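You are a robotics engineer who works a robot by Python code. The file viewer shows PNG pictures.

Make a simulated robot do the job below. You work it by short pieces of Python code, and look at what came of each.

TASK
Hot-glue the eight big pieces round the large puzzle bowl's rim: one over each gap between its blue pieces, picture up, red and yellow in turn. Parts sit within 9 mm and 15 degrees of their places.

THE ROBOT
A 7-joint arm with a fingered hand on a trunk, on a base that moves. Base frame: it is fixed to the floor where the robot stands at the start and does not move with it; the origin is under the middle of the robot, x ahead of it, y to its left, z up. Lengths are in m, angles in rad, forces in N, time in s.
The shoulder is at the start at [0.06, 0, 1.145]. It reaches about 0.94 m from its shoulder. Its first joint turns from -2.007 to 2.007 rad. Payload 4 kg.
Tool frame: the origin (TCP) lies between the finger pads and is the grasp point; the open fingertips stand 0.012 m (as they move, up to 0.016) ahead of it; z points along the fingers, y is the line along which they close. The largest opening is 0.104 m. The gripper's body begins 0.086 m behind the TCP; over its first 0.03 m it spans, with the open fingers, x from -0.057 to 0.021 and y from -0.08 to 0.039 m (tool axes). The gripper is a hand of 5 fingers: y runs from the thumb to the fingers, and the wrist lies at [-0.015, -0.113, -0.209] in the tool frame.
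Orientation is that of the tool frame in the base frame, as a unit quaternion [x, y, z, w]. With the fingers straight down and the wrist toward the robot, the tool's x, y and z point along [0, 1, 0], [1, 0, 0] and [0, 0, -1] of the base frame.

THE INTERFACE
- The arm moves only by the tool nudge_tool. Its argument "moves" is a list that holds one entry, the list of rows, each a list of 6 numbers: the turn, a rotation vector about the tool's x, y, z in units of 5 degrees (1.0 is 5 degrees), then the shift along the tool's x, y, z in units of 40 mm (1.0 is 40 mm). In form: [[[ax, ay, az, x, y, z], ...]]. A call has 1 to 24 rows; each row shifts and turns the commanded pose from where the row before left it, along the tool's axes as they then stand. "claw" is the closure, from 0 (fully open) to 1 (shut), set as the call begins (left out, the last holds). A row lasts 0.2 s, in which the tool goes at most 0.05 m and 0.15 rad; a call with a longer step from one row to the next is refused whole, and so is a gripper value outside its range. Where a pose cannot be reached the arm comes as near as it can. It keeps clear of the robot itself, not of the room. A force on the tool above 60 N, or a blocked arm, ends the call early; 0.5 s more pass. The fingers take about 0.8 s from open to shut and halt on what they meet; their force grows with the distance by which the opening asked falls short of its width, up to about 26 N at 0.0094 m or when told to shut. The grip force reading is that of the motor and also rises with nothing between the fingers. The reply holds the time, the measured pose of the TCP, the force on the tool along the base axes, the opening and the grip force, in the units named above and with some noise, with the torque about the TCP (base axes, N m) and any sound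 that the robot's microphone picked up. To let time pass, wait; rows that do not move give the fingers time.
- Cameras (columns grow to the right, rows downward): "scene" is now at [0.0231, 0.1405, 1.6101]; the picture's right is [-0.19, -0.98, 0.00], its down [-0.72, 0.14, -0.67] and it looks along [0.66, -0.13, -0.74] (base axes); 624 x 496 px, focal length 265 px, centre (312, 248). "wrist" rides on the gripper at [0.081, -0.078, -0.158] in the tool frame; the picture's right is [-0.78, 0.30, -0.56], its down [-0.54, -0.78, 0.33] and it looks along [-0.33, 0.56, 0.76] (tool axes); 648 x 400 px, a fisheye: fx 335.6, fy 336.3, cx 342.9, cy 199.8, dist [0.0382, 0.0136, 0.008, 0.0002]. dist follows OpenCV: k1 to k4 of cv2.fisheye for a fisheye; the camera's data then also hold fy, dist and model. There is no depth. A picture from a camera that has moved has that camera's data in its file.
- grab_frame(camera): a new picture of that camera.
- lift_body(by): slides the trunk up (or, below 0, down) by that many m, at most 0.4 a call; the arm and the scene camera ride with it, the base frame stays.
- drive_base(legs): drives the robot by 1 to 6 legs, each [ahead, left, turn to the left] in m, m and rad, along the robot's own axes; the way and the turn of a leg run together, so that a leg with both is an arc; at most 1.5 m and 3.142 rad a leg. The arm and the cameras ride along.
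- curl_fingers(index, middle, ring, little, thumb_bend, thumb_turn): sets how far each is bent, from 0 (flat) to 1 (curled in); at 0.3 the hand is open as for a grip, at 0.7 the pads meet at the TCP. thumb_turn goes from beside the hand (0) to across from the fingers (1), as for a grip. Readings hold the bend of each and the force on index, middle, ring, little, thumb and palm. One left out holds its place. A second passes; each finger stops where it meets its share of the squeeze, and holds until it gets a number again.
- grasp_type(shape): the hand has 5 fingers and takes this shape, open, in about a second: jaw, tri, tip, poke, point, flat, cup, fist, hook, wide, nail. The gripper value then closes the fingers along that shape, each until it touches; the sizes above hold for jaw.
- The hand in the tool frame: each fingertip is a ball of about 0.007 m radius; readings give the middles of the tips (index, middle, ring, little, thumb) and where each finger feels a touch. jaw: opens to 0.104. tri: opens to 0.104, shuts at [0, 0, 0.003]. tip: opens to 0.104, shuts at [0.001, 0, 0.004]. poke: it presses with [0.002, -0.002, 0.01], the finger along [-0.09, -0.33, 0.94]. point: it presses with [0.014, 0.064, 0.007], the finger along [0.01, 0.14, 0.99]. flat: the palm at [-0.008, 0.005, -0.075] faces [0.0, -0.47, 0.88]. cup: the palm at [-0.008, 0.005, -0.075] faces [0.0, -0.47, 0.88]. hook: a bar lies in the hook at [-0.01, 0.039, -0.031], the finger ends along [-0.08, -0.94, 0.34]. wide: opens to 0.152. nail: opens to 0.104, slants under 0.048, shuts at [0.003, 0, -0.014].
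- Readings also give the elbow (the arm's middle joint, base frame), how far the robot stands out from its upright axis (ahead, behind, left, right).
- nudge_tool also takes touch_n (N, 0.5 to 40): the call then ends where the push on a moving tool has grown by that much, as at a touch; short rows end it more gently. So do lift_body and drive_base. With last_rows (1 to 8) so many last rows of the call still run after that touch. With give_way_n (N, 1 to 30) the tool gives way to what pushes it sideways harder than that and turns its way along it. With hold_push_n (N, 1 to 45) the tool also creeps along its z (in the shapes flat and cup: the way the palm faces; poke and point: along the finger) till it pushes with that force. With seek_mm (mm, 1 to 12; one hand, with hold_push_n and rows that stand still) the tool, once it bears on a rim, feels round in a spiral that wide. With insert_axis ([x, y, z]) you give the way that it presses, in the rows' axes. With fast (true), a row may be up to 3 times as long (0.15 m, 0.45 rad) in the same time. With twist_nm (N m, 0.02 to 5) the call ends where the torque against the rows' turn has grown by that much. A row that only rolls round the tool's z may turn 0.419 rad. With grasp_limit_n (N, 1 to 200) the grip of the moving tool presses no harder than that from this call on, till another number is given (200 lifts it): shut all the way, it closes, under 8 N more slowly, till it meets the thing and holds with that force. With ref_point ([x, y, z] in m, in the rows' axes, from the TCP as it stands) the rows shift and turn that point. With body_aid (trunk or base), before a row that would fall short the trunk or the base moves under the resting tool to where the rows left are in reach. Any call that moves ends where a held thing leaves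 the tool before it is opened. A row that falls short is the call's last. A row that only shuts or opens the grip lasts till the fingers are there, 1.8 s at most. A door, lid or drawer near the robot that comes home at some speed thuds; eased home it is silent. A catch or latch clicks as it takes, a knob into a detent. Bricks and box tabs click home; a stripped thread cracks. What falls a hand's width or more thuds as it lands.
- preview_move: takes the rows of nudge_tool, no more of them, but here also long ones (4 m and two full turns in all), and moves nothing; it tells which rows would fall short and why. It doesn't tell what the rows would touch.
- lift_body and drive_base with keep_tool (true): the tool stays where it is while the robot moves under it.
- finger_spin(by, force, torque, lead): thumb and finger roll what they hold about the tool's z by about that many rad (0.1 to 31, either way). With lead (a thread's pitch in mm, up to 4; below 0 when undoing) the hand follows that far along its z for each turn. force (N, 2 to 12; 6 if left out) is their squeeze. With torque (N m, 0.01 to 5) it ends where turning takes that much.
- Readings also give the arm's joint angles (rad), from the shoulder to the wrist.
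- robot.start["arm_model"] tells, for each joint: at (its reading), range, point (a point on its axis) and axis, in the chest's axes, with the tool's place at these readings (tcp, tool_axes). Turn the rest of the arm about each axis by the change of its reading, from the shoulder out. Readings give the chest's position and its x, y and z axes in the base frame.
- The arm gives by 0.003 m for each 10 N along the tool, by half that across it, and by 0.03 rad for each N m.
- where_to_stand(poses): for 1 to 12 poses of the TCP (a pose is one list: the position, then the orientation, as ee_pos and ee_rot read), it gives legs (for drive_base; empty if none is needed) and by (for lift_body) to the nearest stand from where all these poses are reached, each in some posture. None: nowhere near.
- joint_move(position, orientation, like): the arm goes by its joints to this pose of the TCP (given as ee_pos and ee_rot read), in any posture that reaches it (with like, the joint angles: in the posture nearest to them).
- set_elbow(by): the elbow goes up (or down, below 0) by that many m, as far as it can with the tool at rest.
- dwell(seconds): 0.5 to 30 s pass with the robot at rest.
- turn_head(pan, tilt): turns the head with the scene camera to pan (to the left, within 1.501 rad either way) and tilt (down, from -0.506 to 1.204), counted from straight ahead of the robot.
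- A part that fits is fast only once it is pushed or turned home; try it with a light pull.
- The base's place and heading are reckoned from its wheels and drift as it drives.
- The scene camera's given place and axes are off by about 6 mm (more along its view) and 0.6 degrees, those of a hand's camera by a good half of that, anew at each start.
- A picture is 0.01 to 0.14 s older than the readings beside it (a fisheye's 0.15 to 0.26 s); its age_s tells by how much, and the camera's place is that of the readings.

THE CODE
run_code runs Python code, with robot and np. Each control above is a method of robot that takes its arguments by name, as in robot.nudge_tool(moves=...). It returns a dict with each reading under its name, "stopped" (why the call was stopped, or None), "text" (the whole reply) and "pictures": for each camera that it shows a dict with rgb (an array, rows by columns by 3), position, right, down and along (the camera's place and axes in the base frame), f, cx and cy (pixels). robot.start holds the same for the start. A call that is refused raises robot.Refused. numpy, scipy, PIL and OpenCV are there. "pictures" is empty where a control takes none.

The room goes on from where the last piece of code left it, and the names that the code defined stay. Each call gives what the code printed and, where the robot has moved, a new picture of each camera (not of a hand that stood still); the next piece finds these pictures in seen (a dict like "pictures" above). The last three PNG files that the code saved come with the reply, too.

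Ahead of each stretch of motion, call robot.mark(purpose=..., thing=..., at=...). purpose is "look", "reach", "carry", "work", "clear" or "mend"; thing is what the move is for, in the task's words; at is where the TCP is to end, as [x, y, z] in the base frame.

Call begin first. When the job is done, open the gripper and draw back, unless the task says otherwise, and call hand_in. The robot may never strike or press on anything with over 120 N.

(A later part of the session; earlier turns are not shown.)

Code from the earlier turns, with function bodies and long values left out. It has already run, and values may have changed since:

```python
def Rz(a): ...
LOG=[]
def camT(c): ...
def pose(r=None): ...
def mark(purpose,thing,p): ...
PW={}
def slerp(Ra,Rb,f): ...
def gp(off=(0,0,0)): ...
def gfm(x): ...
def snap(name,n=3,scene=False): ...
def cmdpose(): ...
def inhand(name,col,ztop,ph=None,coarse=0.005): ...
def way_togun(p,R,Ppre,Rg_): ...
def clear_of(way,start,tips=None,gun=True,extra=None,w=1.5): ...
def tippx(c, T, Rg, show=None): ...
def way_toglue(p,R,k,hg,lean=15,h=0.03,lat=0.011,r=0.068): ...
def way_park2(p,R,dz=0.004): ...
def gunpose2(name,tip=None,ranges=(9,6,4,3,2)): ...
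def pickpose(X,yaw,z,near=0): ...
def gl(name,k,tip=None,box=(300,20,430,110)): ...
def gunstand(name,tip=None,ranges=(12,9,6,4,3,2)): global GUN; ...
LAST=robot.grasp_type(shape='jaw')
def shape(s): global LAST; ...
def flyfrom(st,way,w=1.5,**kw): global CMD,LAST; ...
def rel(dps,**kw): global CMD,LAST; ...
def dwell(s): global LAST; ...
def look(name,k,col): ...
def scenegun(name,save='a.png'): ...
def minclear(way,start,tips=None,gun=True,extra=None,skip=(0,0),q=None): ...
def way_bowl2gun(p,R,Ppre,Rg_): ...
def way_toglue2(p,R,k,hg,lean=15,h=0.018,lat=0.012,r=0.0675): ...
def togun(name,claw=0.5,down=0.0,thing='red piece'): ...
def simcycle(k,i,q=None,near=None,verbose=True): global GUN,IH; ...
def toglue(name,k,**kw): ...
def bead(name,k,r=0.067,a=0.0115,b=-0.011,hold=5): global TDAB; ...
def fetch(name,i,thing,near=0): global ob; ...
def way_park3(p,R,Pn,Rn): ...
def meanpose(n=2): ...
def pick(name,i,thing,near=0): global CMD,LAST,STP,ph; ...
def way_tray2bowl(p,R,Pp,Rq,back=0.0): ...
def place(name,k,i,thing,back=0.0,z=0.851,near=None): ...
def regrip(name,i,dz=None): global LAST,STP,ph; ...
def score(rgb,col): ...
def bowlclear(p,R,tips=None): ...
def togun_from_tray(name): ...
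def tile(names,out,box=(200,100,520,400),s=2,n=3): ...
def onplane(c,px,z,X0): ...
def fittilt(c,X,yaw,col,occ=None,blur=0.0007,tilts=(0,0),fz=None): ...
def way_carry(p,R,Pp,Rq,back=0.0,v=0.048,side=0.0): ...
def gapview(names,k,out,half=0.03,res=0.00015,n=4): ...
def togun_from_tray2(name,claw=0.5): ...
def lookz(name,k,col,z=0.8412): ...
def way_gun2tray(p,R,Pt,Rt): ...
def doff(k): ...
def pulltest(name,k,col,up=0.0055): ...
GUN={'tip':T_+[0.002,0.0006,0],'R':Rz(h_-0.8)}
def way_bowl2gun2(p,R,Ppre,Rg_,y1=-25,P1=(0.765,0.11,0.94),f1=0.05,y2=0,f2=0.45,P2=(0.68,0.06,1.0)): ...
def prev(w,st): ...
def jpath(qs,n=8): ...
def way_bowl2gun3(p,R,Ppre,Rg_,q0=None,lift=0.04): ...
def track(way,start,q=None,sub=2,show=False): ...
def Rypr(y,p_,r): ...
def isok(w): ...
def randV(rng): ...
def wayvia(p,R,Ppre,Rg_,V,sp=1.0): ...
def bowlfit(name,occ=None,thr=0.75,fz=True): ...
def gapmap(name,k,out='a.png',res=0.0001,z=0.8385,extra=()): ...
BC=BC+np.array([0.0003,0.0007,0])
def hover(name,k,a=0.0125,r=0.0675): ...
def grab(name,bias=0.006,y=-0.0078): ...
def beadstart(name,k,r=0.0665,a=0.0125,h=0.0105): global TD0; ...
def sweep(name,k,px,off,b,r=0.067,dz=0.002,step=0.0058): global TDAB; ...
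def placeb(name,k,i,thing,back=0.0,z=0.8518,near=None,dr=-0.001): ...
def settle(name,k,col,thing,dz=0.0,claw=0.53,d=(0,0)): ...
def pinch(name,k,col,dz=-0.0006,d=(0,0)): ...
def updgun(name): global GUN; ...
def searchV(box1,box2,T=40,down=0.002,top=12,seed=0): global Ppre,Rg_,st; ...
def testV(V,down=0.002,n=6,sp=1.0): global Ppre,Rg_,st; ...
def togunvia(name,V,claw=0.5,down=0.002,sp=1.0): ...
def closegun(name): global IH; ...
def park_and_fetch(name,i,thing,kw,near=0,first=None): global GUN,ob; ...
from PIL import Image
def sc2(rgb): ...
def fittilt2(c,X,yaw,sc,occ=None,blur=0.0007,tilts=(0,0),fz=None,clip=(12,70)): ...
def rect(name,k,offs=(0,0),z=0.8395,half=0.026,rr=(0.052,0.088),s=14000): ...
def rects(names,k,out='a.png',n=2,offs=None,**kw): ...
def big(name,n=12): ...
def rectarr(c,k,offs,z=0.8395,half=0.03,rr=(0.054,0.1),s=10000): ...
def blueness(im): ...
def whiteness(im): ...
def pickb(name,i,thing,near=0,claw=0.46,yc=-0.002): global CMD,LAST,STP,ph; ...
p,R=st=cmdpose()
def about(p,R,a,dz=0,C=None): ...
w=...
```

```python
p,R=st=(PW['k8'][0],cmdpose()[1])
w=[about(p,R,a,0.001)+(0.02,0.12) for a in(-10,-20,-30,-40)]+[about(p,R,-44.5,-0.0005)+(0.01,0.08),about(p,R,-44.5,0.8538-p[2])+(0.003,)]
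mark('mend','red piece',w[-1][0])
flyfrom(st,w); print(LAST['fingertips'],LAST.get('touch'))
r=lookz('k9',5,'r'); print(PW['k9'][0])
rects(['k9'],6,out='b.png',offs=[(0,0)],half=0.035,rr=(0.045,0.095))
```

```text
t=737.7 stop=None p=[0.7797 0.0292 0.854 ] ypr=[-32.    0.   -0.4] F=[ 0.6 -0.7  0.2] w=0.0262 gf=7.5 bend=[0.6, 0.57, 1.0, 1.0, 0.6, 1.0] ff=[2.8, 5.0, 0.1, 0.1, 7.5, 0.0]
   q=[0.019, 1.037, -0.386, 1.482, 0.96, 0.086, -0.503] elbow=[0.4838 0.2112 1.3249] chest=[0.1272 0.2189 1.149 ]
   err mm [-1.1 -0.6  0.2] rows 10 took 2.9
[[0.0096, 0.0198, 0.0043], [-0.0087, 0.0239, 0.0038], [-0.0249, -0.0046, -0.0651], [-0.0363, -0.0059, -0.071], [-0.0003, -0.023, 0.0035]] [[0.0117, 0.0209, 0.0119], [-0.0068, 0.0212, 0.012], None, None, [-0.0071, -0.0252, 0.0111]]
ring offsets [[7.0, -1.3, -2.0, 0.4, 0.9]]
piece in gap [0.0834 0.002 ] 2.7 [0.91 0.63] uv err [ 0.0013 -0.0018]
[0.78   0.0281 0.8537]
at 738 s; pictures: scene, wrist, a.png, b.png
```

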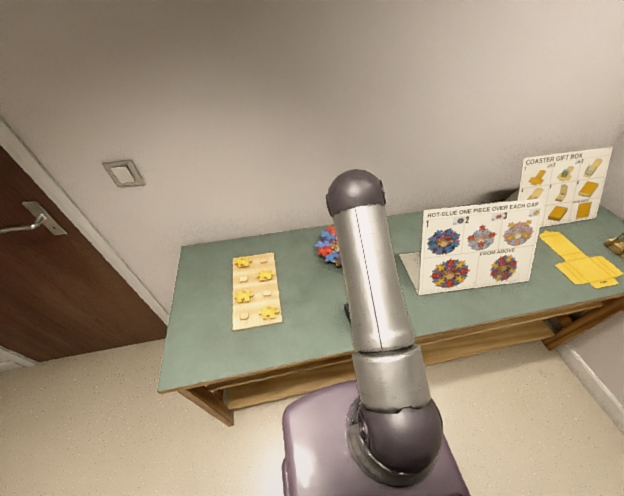

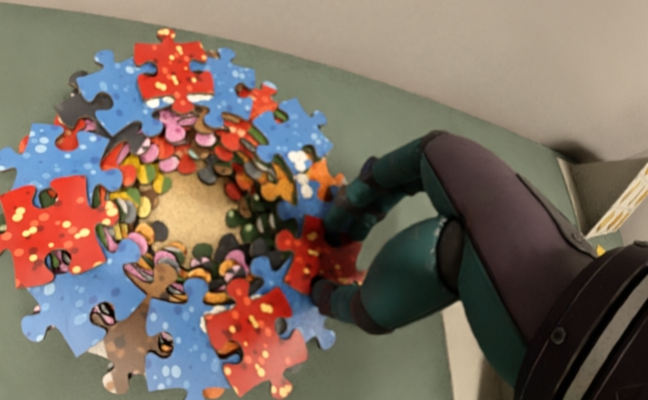

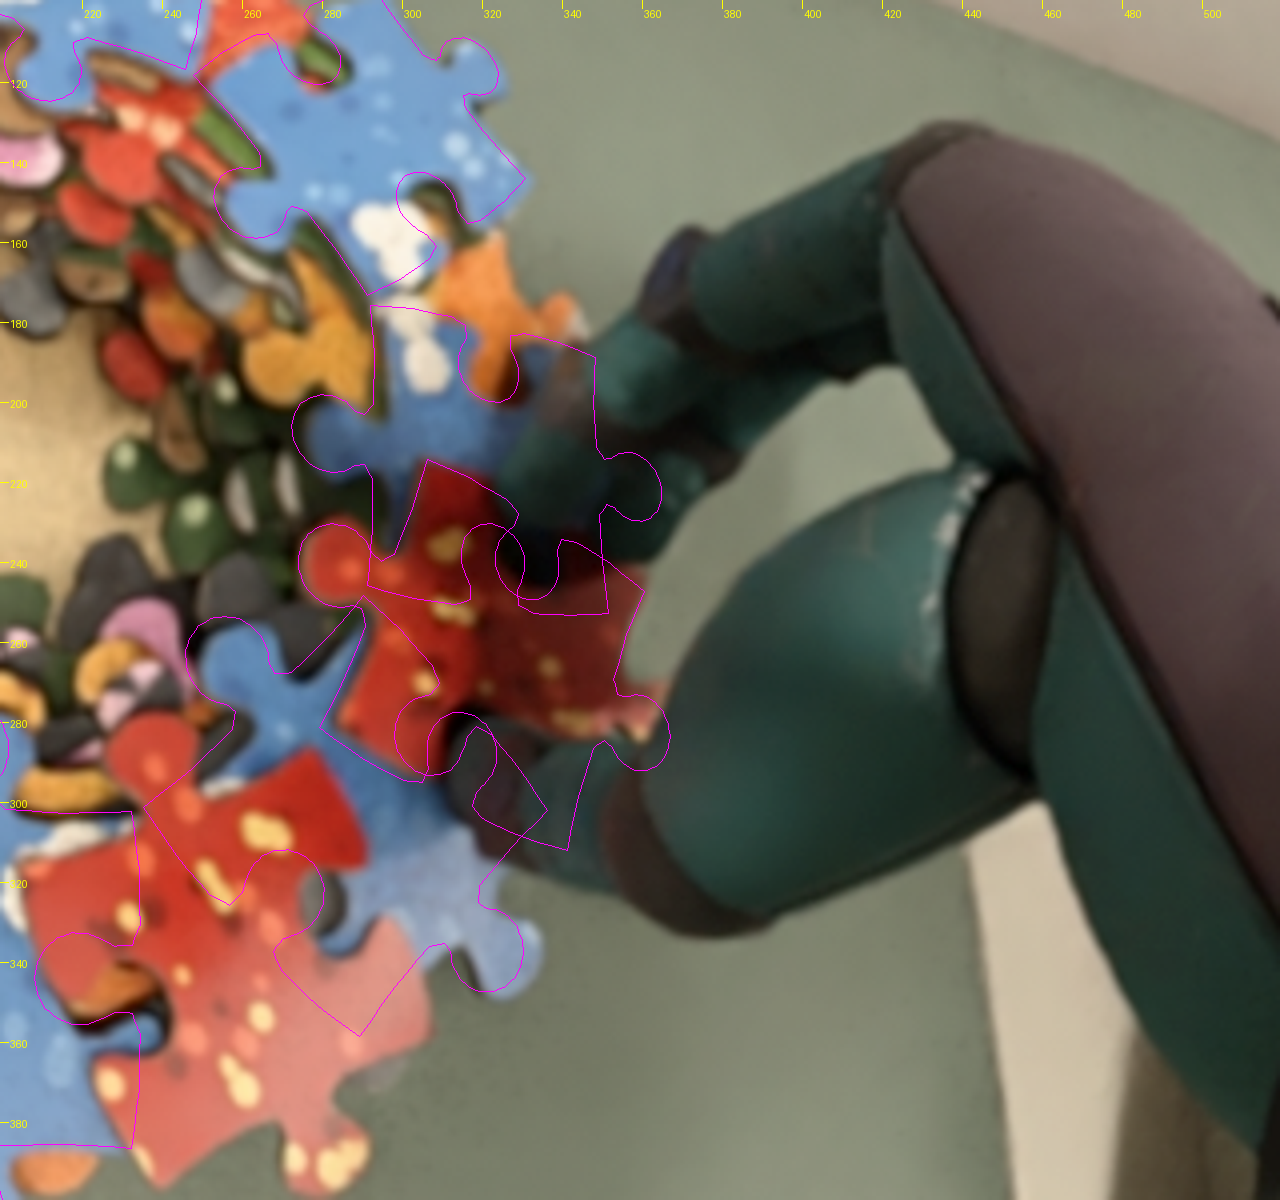

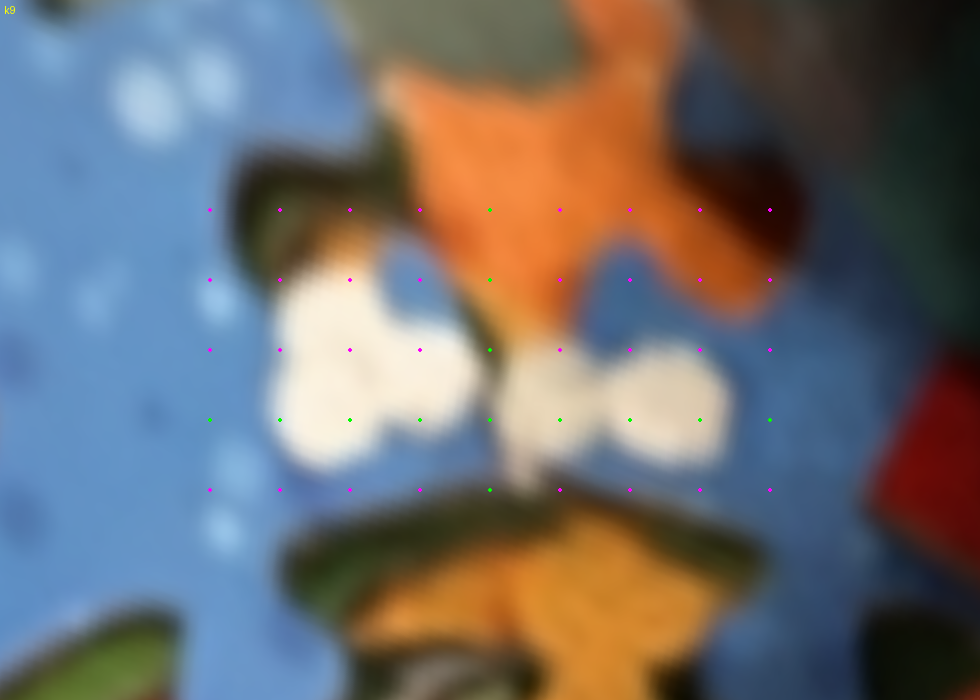

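```python
def near(nm):
    p=PW[nm][0]; d=[np.linalg.norm(pose(r)[0]-p) for r in LOG]; return int(np.argmin(d))
i0=min(near('c7'),near('c19')); i1=near('f2')
for j in range(i0,i1+1):
    r=LOG[j]; p,R=pose(r); print(j,r['clock'],p.round(3),'w',round(r['grip_width'],3),'ff',[r['finger forces'][k] for k in(0,1,4)],'Fz',round(r['contact_force'][2],1))
rects(['c7','c12','c19','c20'],2,out='a.png',half=0.03)
```

```text
69 202.5 [0.718 0.19  0.984] w 0.039 ff [6.9, 10.2, 13.4] Fz -3.5
70 203.7 [0.716 0.191 0.963] w 0.04 ff [7.0, 10.8, 13.7] Fz -3.4
71 205.9 [0.735 0.197 0.963] w 0.036 ff [9.7, 16.8, 21.7] Fz -4.2
72 206.8 [0.735 0.197 0.963] w 0.05 ff [8.3, 17.0, 21.5] Fz -4.1
73 207.7 [0.735 0.197 0.963] w 0.051 ff [7.2, 7.0, 10.4] Fz -4.0
74 209.1 [0.732 0.201 0.959] w 0.046 ff [1.9, 10.9, 6.5] Fz -3.5
75 212.9 [0.514 0.144 0.924] w 0.03 ff [8.5, 26.6, 19.2] Fz -3.4
76 215.6 [0.515 0.143 0.884] w 0.029 ff [7.7, 25.1, 19.4] Fz -3.0
77 216.7 [0.514 0.142 0.882] w 0.033 ff [2.7, 14.0, 8.0] Fz -2.5
78 218.9 [0.516 0.142 0.881] w 0.098 ff [0.0, 0.0, 0.0] Fz -0.4
79 223.8 [0.507 0.078 0.889] w 0.098 ff [0.0, 0.0, 0.0] Fz 0.9
80 224.7 [0.507 0.078 0.889] w 0.098 ff [0.0, 0.1, 0.1] Fz -0.3
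81 226.6 [0.504 0.144 0.872] w 0.095 ff [0.1, 0.1, 0.0] Fz 0.3
82 231.0 [0.505 0.144 0.872] w 0.042 ff [4.4, 2.4, 5.4] Fz 0.6
83 232.9 [0.509 0.143 0.907] w 0.038 ff [6.3, 4.7, 10.9] Fz -3.5
84 237.2 [0.716 0.192 0.971] w 0.039 ff [7.3, 7.9, 11.7] Fz -4.1
85 238.3 [0.715 0.183 0.963] w 0.039 ff [7.4, 8.0, 11.8] Fz -4.0
86 240.4 [0.735 0.192 0.964] w 0.034 ff [12.2, 12.7, 21.4] Fz -3.6
87 243.2 [0.504 0.143 0.875] w 0.037 ff [7.1, 6.9, 14.0] Fz -1.8
88 247.5 [0.819 0.418 0.848] w 0.104 ff [0.0, 0.0, 0.0] Fz 0.5
89 248.4 [0.818 0.418 0.848] w 0.103 ff [0.0, 0.1, 0.0] Fz -0.7
90 249.7 [0.823 0.419 0.828] w 0.051 ff [0.1, 0.1, 0.0] Fz -0.2
91 250.9 [0.821 0.419 0.83 ] w 0.029 ff [2.3, 2.2, 4.7] Fz 2.8
92 253.1 [0.8   0.177 0.852] w 0.03 ff [2.7, 2.6, 6.6] Fz 1.2
93 254.0 [0.801 0.179 0.851] w 0.03 ff [2.0, 3.4, 7.9] Fz 4.9
94 254.6 [0.8   0.181 0.85 ] w 0.03 ff [1.6, 4.2, 8.8] Fz 5.3
95 284.6 [0.8   0.181 0.85 ] w 0.03 ff [1.6, 4.3, 8.9] Fz 5.2
96 285.9 [0.801 0.181 0.852] w 0.03 ff [2.8, 2.5, 7.1] Fz 0.1
97 287.2 [0.8   0.18  0.854] w 0.03 ff [2.6, 2.3, 6.8] Fz -1.4
98 292.5 [0.503 0.073 0.891] w 0.052 ff [0.0, 0.0, 0.0] Fz 0.0
99 293.4 [0.503 0.073 0.891] w 0.098 ff [0.0, 0.0, 0.1] Fz -0.2
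100 295.2 [0.497 0.14  0.872] w 0.096 ff [0.4, 0.0, 0.1] Fz 0.1
101 298.8 [0.497 0.14  0.871] w 0.048 ff [2.5, 6.6, 9.3] Fz 0.3
102 300.3 [0.497 0.14  0.872] w 0.071 ff [0.0, 0.0, 0.0] Fz -0.2
103 301.9 [0.497 0.14  0.872] w 0.05 ff [2.9, 0.1, 2.8] Fz -0.5
104 302.7 [0.497 0.14  0.872] w 0.046 ff [6.0, 0.1, 6.6] Fz -0.1
105 303.8 [0.497 0.14  0.872] w 0.061 ff [0.3, 0.0, 0.0] Fz -0.2
106 304.9 [0.497 0.14  0.872] w 0.05 ff [4.7, 0.0, 5.5] Fz 0.2
107 307.4 [0.489 0.138 0.873] w 0.103 ff [0.0, 0.1, 0.1] Fz 0.5
108 311.1 [0.489 0.138 0.873] w 0.041 ff [4.5, 2.3, 7.1] Fz -0.4
109 316.7 [0.817 0.175 0.974] w 0.039 ff [6.8, 7.7, 11.0] Fz -3.3
110 318.0 [0.81  0.177 0.962] w 0.039 ff [6.9, 7.6, 10.8] Fz -3.9
111 320.6 [0.817 0.153 0.962] w 0.036 ff [11.4, 13.3, 21.0] Fz -3.8
112 321.6 [0.819 0.153 0.962] w 0.045 ff [13.1, 8.1, 18.1] Fz -2.4
113 323.1 [0.805 0.177 0.963] w 0.045 ff [13.4, 8.0, 18.4] Fz -3.5
114 324.0 [0.805 0.177 0.963] w 0.047 ff [11.3, 6.9, 16.0] Fz -3.8
115 324.9 [0.805 0.177 0.963] w 0.053 ff [6.1, 7.5, 14.0] Fz -3.4
116 328.2 [0.495 0.142 0.873] w 0.053 ff [5.7, 7.0, 16.0] Fz -2.2
117 333.0 [0.752 0.497 0.846] w 0.103 ff [0.1, 0.0, 0.0] Fz -0.8
118 333.9 [0.752 0.497 0.846] w 0.103 ff [0.0, 0.1, 0.0] Fz -0.6
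119 335.2 [0.752 0.503 0.832] w 0.041 ff [0.0, 0.0, 0.1] Fz 0.2
120 336.6 [0.752 0.503 0.832] w 0.023 ff [0.1, 0.0, 0.0] Fz 0.3
121 338.2 [0.752 0.502 0.828] w 0.048 ff [0.0, 0.0, 0.1] Fz 0.2
122 339.6 [0.752 0.502 0.829] w 0.032 ff [2.9, 2.2, 5.0] Fz 3.5
123 341.7 [0.856 0.189 0.886] w 0.019 ff [0.0, 0.1, 0.1] Fz 0.4
124 342.2 [0.855 0.193 0.884] w 0.001 ff [0.0, 0.0, 0.0] Fz 0.8
125 344.9 [0.822 0.247 0.845] w 0.0 ff [0.0, 0.0, 0.0] Fz 0.5
126 347.6 [0.824 0.233 0.817] w 0.0 ff [0.0, 0.1, 0.1] Fz 1.1
127 348.8 [0.823 0.251 0.816] w 0.0 ff [0.1, 0.0, 0.1] Fz 5.2
128 350.5 [0.823 0.314 0.815] w 0.0 ff [0.0, 0.0, 0.1] Fz 2.0
129 354.0 [0.827 0.299 0.84 ] w 0.0 ff [0.0, 0.0, 0.0] Fz -1.1
130 356.4 [0.826 0.296 0.813] w 0.055 ff [0.0, 0.7, 0.0] Fz 1.2
131 357.9 [0.826 0.297 0.814] w 0.028 ff [2.8, 0.0, 2.2] Fz 2.4
132 359.3 [0.827 0.296 0.819] w 0.025 ff [3.5, 1.3, 6.9] Fz 0.3
133 362.4 [0.824 0.338 0.838] w 0.025 ff [3.5, 1.3, 6.7] Fz -0.1
134 365.5 [0.821 0.418 0.84 ] w 0.025 ff [3.5, 1.2, 6.6] Fz -0.2
135 367.4 [0.821 0.417 0.83 ] w 0.025 ff [4.1, 1.8, 7.7] Fz 0.8
136 370.0 [0.821 0.419 0.858] w 0.057 ff [0.1, 0.1, 0.0] Fz 0.4
137 370.9 [0.821 0.419 0.858] w 0.093 ff [0.1, 0.1, 0.1] Fz 0.1
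138 373.5 [0.821 0.418 0.838] w 0.062 ff [0.0, 0.0, 0.1] Fz 0.3
139 374.9 [0.82  0.42  0.821] w 0.062 ff [0.0, 0.0, 0.0] Fz 0.7
140 376.8 [0.82 0.42 0.82] w 0.036 ff [5.5, 0.0, 5.3] Fz 0.3
141 380.0 [0.792 0.496 0.882] w 0.036 ff [5.5, 0.1, 5.2] Fz -0.2
142 382.8 [0.745 0.639 0.86 ] w 0.035 ff [5.2, 0.0, 5.0] Fz 0.2
143 385.3 [0.744 0.64  0.835] w 0.039 ff [4.9, 0.0, 4.5] Fz 0.9
144 386.5 [0.745 0.631 0.832] w 0.038 ff [5.0, 0.1, 4.0] Fz 1.8
145 390.7 [0.747 0.616 0.854] w 0.088 ff [0.1, 0.1, 0.1] Fz -0.1
146 391.6 [0.747 0.617 0.854] w 0.102 ff [0.0, 0.0, 0.0] Fz -0.1
147 394.5 [0.751 0.618 0.812] w 0.056 ff [0.4, 0.4, 0.1] Fz 0.8
148 395.1 [0.751 0.618 0.813] w 0.056 ff [0.0, 1.8, 0.0] Fz 1.2
149 396.6 [0.752 0.618 0.814] w 0.027 ff [4.1, 0.0, 1.0] Fz 3.4
150 398.1 [0.751 0.617 0.819] w 0.028 ff [4.7, 2.4, 8.3] Fz 0.7
151 401.9 [0.748 0.499 0.837] w 0.028 ff [4.7, 2.4, 9.1] Fz 0.2
152 403.5 [0.748 0.498 0.83 ] w 0.028 ff [5.1, 2.4, 9.3] Fz 0.2
153 405.9 [0.75  0.495 0.854] w 0.052 ff [0.0, 0.1, 0.0] Fz -0.7
154 411.3 [0.511 0.075 0.886] w 0.052 ff [0.1, 0.0, 0.1] Fz -0.2
155 412.2 [0.511 0.075 0.885] w 0.097 ff [0.0, 0.0, 0.0] Fz -0.5
156 414.0 [0.506 0.138 0.871] w 0.099 ff [0.0, 0.1, 0.1] Fz 0.0
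157 417.4 [0.506 0.138 0.871] w 0.041 ff [4.3, 2.6, 7.1] Fz 0.3
158 421.7 [0.69  0.116 0.971] w 0.04 ff [7.3, 7.1, 11.0] Fz -3.6
c7 n 3 bowl dx,dy,dphi,dz [-0.54 -3.39  1.47  0.68] rms 0.16
c12 n 4 bowl dx,dy,dphi,dz [-0.37 -5.31  1.61  0.63] rms 0.24
c19 n 4 bowl dx,dy,dphi,dz [-0.93 -3.84  1.26  1.09] rms 0.51
c20 n 3 bowl dx,dy,dphi,dz [ 0.94 -3.57  1.63 -0.85] rms 0.25
at 738 s; pictures: a.png
```

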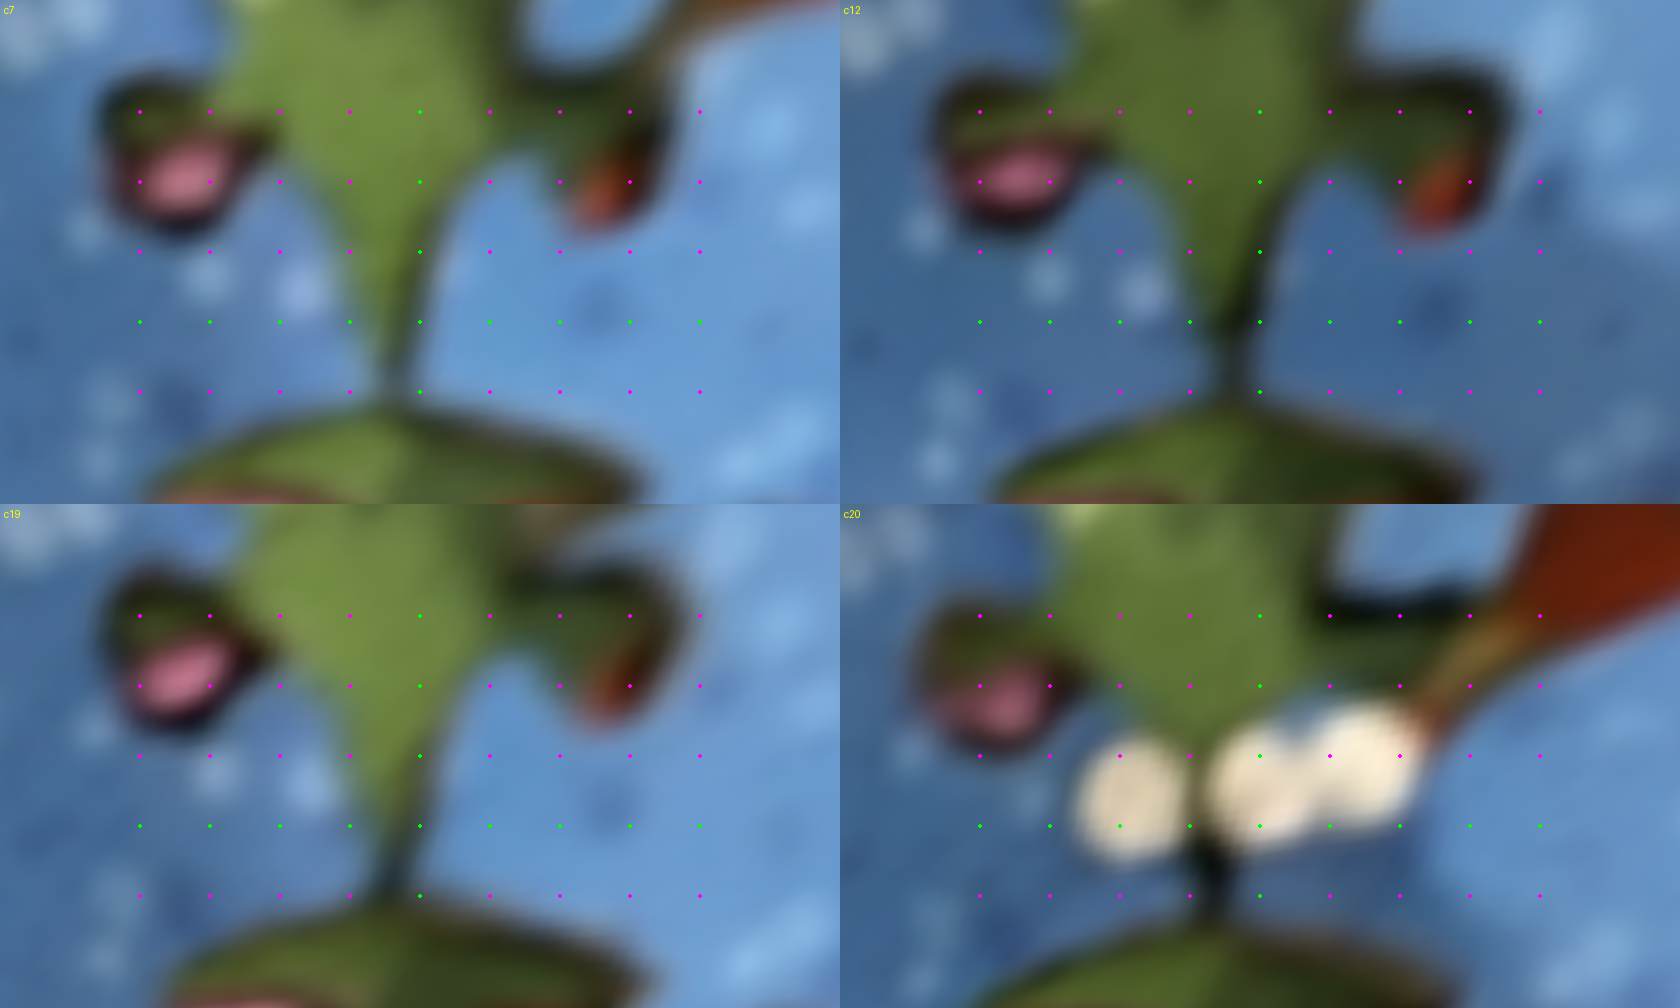

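```python
print(GUN['tip'])
try:
    g0=dict(GUN); updgun('k1b'); print('scene',GUN['tip']); GUN=g0
except Exception as e: print(e)
s=camT(seen['scene']) if False else None
GUN={'tip':np.array([0.635,0.151,0.9395]),'R':Rz(3.0)}
searchV([(0.72,0.82),(0.03,0.16),(0.92,0.99),(-40,5),(-20,15),(-20,25)],[(0.64,0.73),(0.02,0.09),(0.97,1.02),(-30,15),(-20,15),(10,50)],T=35,down=0.0005)
```

```text
[0.6299 0.1528 0.9395]
scene gun tip [0.9292 0.168  0.9395] h -1.2 handle [0.8047 0.1705] score 100.0
scene [0.9322 0.169  0.9395]
558 tried 283 good
0.44 18 0.9 [[0.75, 0.05, 0.92, -18.53, 6.04, 16.59], [0.67, 0.08, 1.01, 1.79, -3.68, 31.19]] [ 1.2  1.3  0.3  1.6  0.9  1.4 -1.5]
0.38 18 1.2 [[0.79, 0.07, 0.97, -19.28, -2.24, 15.53], [0.65, 0.06, 0.98, 6.37, -2.89, 49.55]] [ 1.3  1.3  0.3  1.6  0.9  1.4 -1.5]
0.38 18 1.2 [[0.79, 0.06, 0.96, -16.37, -1.39, 20.5], [0.68, 0.08, 1.0, 3.4, -3.52, 35.37]] [ 1.3  1.3  0.3  1.6  0.9  1.4 -1.5]
0.29 18 1.3 [[0.76, 0.15, 0.95, -20.86, 1.71, 24.78], [0.73, 0.05, 1.01, -7.62, -1.47, 41.43]] [ 1.3  1.3  0.4  1.6  0.8  1.3 -1.4]
0.1 18 1.8 [[0.8, 0.07, 0.93, -28.16, -3.12, 20.34], [0.71, 0.03, 1.0, -4.86, -6.58, 33.19]] [ 1.5  1.4  0.6  1.6  0.6  1.2 -1.3]
0.44 19 0.9 [[0.76, 0.03, 0.92, -9.31, 4.23, 5.88], [0.66, 0.07, 0.98, -1.75, 0.03, 24.22]] [ 1.2  1.3  0.3  1.6  0.9  1.4 -1.5]
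0.34 18 1.9 [[0.77, 0.05, 0.98, -17.08, -0.43, 10.96], [0.71, 0.09, 0.98, -12.57, -6.65, 24.92]] [ 1.3  1.3  0.4  1.6  0.8  1.3 -1.5]
0.34 19 1.0 [[0.75, 0.14, 0.98, -2.43, -3.09, 5.15], [0.68, 0.05, 0.97, 6.07, 0.3, 31.82]] [ 1.3  1.3  0.4  1.6  0.8  1.3 -1.5]
0.43 19 1.1 [[0.73, 0.11, 0.96, -1.94, 2.73, 20.88], [0.7, 0.08, 1.0, -8.54, 8.13, 44.5]] [ 1.2  1.3  0.3  1.6  0.9  1.4 -1.5]
0.2 18 2.1 [[0.76, 0.05, 0.99, -22.45, -2.51, 19.31], [0.7, 0.05, 1.01, -18.82, -13.64, 36.08]] [ 1.4  1.4  0.5  1.6  0.7  1.3 -1.4]
0.17 19 1.3 [[0.8, 0.09, 0.97, -9.52, -6.0, 4.67], [0.68, 0.05, 1.01, -11.32, -5.86, 40.87]] [ 1.4  1.4  0.5  1.6  0.7  1.2 -1.4]
0.35 19 1.4 [[0.79, 0.11, 0.98, -11.02, -3.76, 3.24], [0.64, 0.07, 0.99, 7.49, -5.55, 37.27]] [ 1.3  1.3  0.4  1.6  0.9  1.3 -1.5]
at 738 s; pictures: none, as the robot has not moved
```

```python
V5=[(0.785,0.08,0.96,-18,-3,12),(0.69,0.05,1.005,-5,-5,36)]
testV(V5,down=0.0005)
V5b=[(0.78,0.07,0.955,-20,-1,15),(0.68,0.055,1.0,-7,-5,37)]
testV(V5b,down=0.0005)
# return path
P5,R5=cmdpose(); P5=PW['k9'][0].copy()
def way_gun2rim(p,R,Pt,Rt,v=1.0):
    G=GUN['R']; dx=float(np.clip((G.T@(gp((0.006,0,0))[0]-p))[0],0.0,0.014))
    return [(p+G@[0.003+dx*0.8,-0.010,0.002],R,0.009+dx*0.35),(p+G@[0.006+dx,-0.07,0.02],R,0.04),
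            ((0.59,0.035,0.975),slerp(R,Rt,0.25),0.07,0.26),((0.70,0.04,0.99),slerp(R,Rt,0.65),0.07,0.26),
            (Pt+[-0.005,0,0.04],slerp(R,Rt,0.98),0.07,0.26),(Pt,Rt,0.035)]
stp=pose(LOG[-12]) if False else [pose(r) for r in LOG if r['clock']==691.6][0]; qp=np.array([r for r in LOG if r['clock']==691.6][0]['joint angles'])
GUNs=GUN; GUN={'tip':np.array([0.6299,0.1528,0.9395]),'R':Rz(1.9)}
w=way_gun2rim(*stp,P5+[0,0,0.025],R5); tips0=[[0.006,0.059,0.003],[-0.011,0.059,0.004],[-0.028,0.06,0],[-0.043,0.057,-0.019],[0,-0.06,0.002]]
minclear(w,stp,tips=tips0,skip=(4,0),q=qp); GUN=GUNs
```

```text
[(0.785, 0.08, 0.96, -18, -3, 12), (0.69, 0.05, 1.005, -5, -5, 36)] [[0.4, 1.3, 1.3], [0.5, 1.2, 1.7], [0.6, 1.2, 1.8], [0.2, 1.4, 1.0], [0.7, 1.1, 2.0], [0.2, 1.5, 1.2]] True
   rows 18 {'table': (57, 17), 'card': (48, 12), 'bowl': (31, 4), 'gun': (39, 17)} ik 0.0002 dq [1.2 0.5 1.3 0.2 0.3 0.9 0.9] q [ 1.31  1.34  0.4   1.6   0.82  1.32 -1.46]
[(0.78, 0.07, 0.955, -20, -1, 15), (0.68, 0.055, 1.0, -7, -5, 37)] [[0.4, 1.3, 1.2], [0.5, 1.3, 1.4], [0.7, 1.2, 1.9], [0.3, 1.4, 1.4], [0.3, 1.4, 1.0], [0.4, 1.3, 1.2]] True
   rows 18 {'table': (57, 17), 'card': (52, 12), 'bowl': (29, 4), 'gun': (39, 17)} ik 0.0002 dq [1.2 0.5 1.2 0.3 0.3 0.9 1. ] q [ 1.29  1.33  0.36  1.6   0.85  1.34 -1.48]
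   rows 12 {'table': (67, 11), 'card': (47, 6), 'bowl': (22, 11), 'gun': (57, 4)} ik 0.0002 dq [2.  1.  2.  0.5 0.6 1.2 1.3] q [ 0.02  0.98 -0.39  1.49  0.63  0.12 -0.18]
at 738 s; pictures: scene, wrist
```

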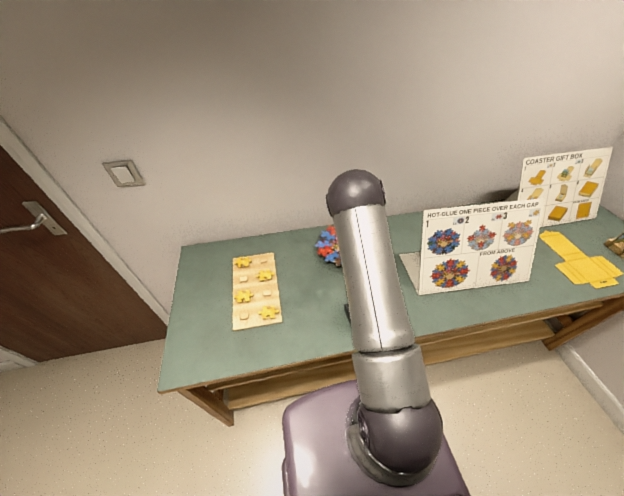

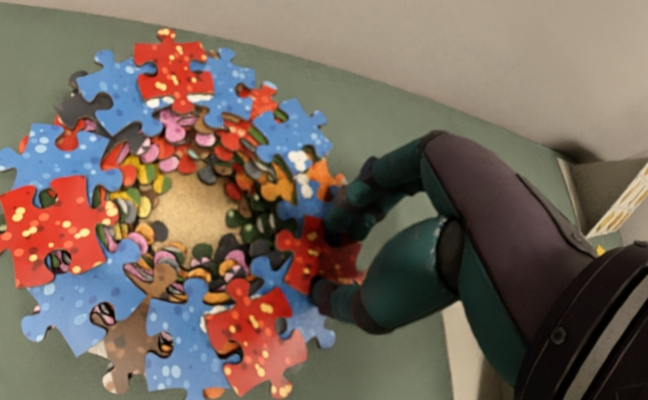

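```python
mark('clear','red piece',pose()[0])
rel([[0,0,-0.0004]]*2,claw=0.55,grasp_limit_n=200); print(LAST['fingertips'],LAST.get('touch'))
r5=lookz('k10',5,'r'); P5,R5=PW['k10']; print(P5,'in tool',R5.T@(r5[0]-P5))
if r5[2]>0.8 and max(LAST['finger forces'])<0.6:
    Image.open('a.png').save('b.png')
    togunvia('k11',V5,claw=0.55,down=0.0); print(GUN['tip'])
```

```text
t=739.2 stop=None p=[0.7795 0.0288 0.8535] ypr=[-32.    0.   -0.4] F=[ 0.7 -0.4  0. ] w=0.0464 gf=0.1 bend=[0.51, 0.52, 0.95, 0.96, 0.52, 1.0] ff=[0.0, 0.0, 0.1, 0.0, 0.1, 0.0]
   q=[0.021, 1.037, -0.382, 1.482, 0.96, 0.084, -0.504] elbow=[0.4872 0.2137 1.3266] chest=[0.1272 0.2189 1.149 ]
[[0.0088, 0.031, 0.0037], [-0.0069, 0.0309, 0.0038], [-0.0259, -0.0072, -0.0557], [-0.0372, -0.0079, -0.0617], [0.0005, -0.0321, 0.0037]] None
ring offsets [[7.0, -1.9, -2.1, 0.5, 0.9]]
piece in gap [0.0828 0.0027] 1.0 [0.94 0.72] uv err [ 0.0022 -0.0016]
[0.7798 0.0277 0.8532] in tool [ 0.0021 -0.0018  0.012 ]
   rows 18 {'table': (57, 17), 'card': (48, 12), 'bowl': (31, 4), 'gun': (43, 17)} ik 0.0002 dq [1.2 0.5 1.3 0.2 0.3 0.9 0.9] q [ 1.32  1.34  0.4   1.6   0.81  1.32 -1.46]
t=744.1 stop=None p=[0.5158 0.0722 0.8905] ypr=[  6.  -10.6  75.1] F=[0.1 0.1 0.2] w=0.0465 gf=0.0 bend=[0.51, 0.52, 0.95, 0.96, 0.52, 1.0] ff=[0.1, 0.0, 0.0, 0.0, 0.1, 0.1]
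   q=[1.307, 1.347, 0.387, 1.583, 0.817, 1.333, -1.457] elbow=[ 0.2681 -0.1121  1.2279] chest=[0.1251 0.2174 1.1487]
   err mm [ 0.2 -3.2  1. ] deg [0.37 0.04 0.15]
   rows 18  took 4.9
t=745.0 stop=None p=[0.5159 0.0722 0.8905] ypr=[  6.1 -10.6  75. ] F=[-0.1  0.8  0.5] w=0.0934 gf=0.1 bend=[0.32, 0.31, 0.35, 0.38, 0.35, 0.98] ff=[0.0, 0.0, 0.1, 0.0, 0.0, 0.0]
   q=[1.307, 1.347, 0.387, 1.583, 0.817, 1.333, -1.457] elbow=[ 0.2718 -0.1103  1.2248] chest=[0.1251 0.2173 1.1487]
track [0.636  0.1499 0.9402] [4.1 0.  0. ] n 102 / 104 med 0.26 inl 0.99
[0.636  0.1499 0.9395]
at 745 s; pictures: scene, wrist, b.png, a.png
```

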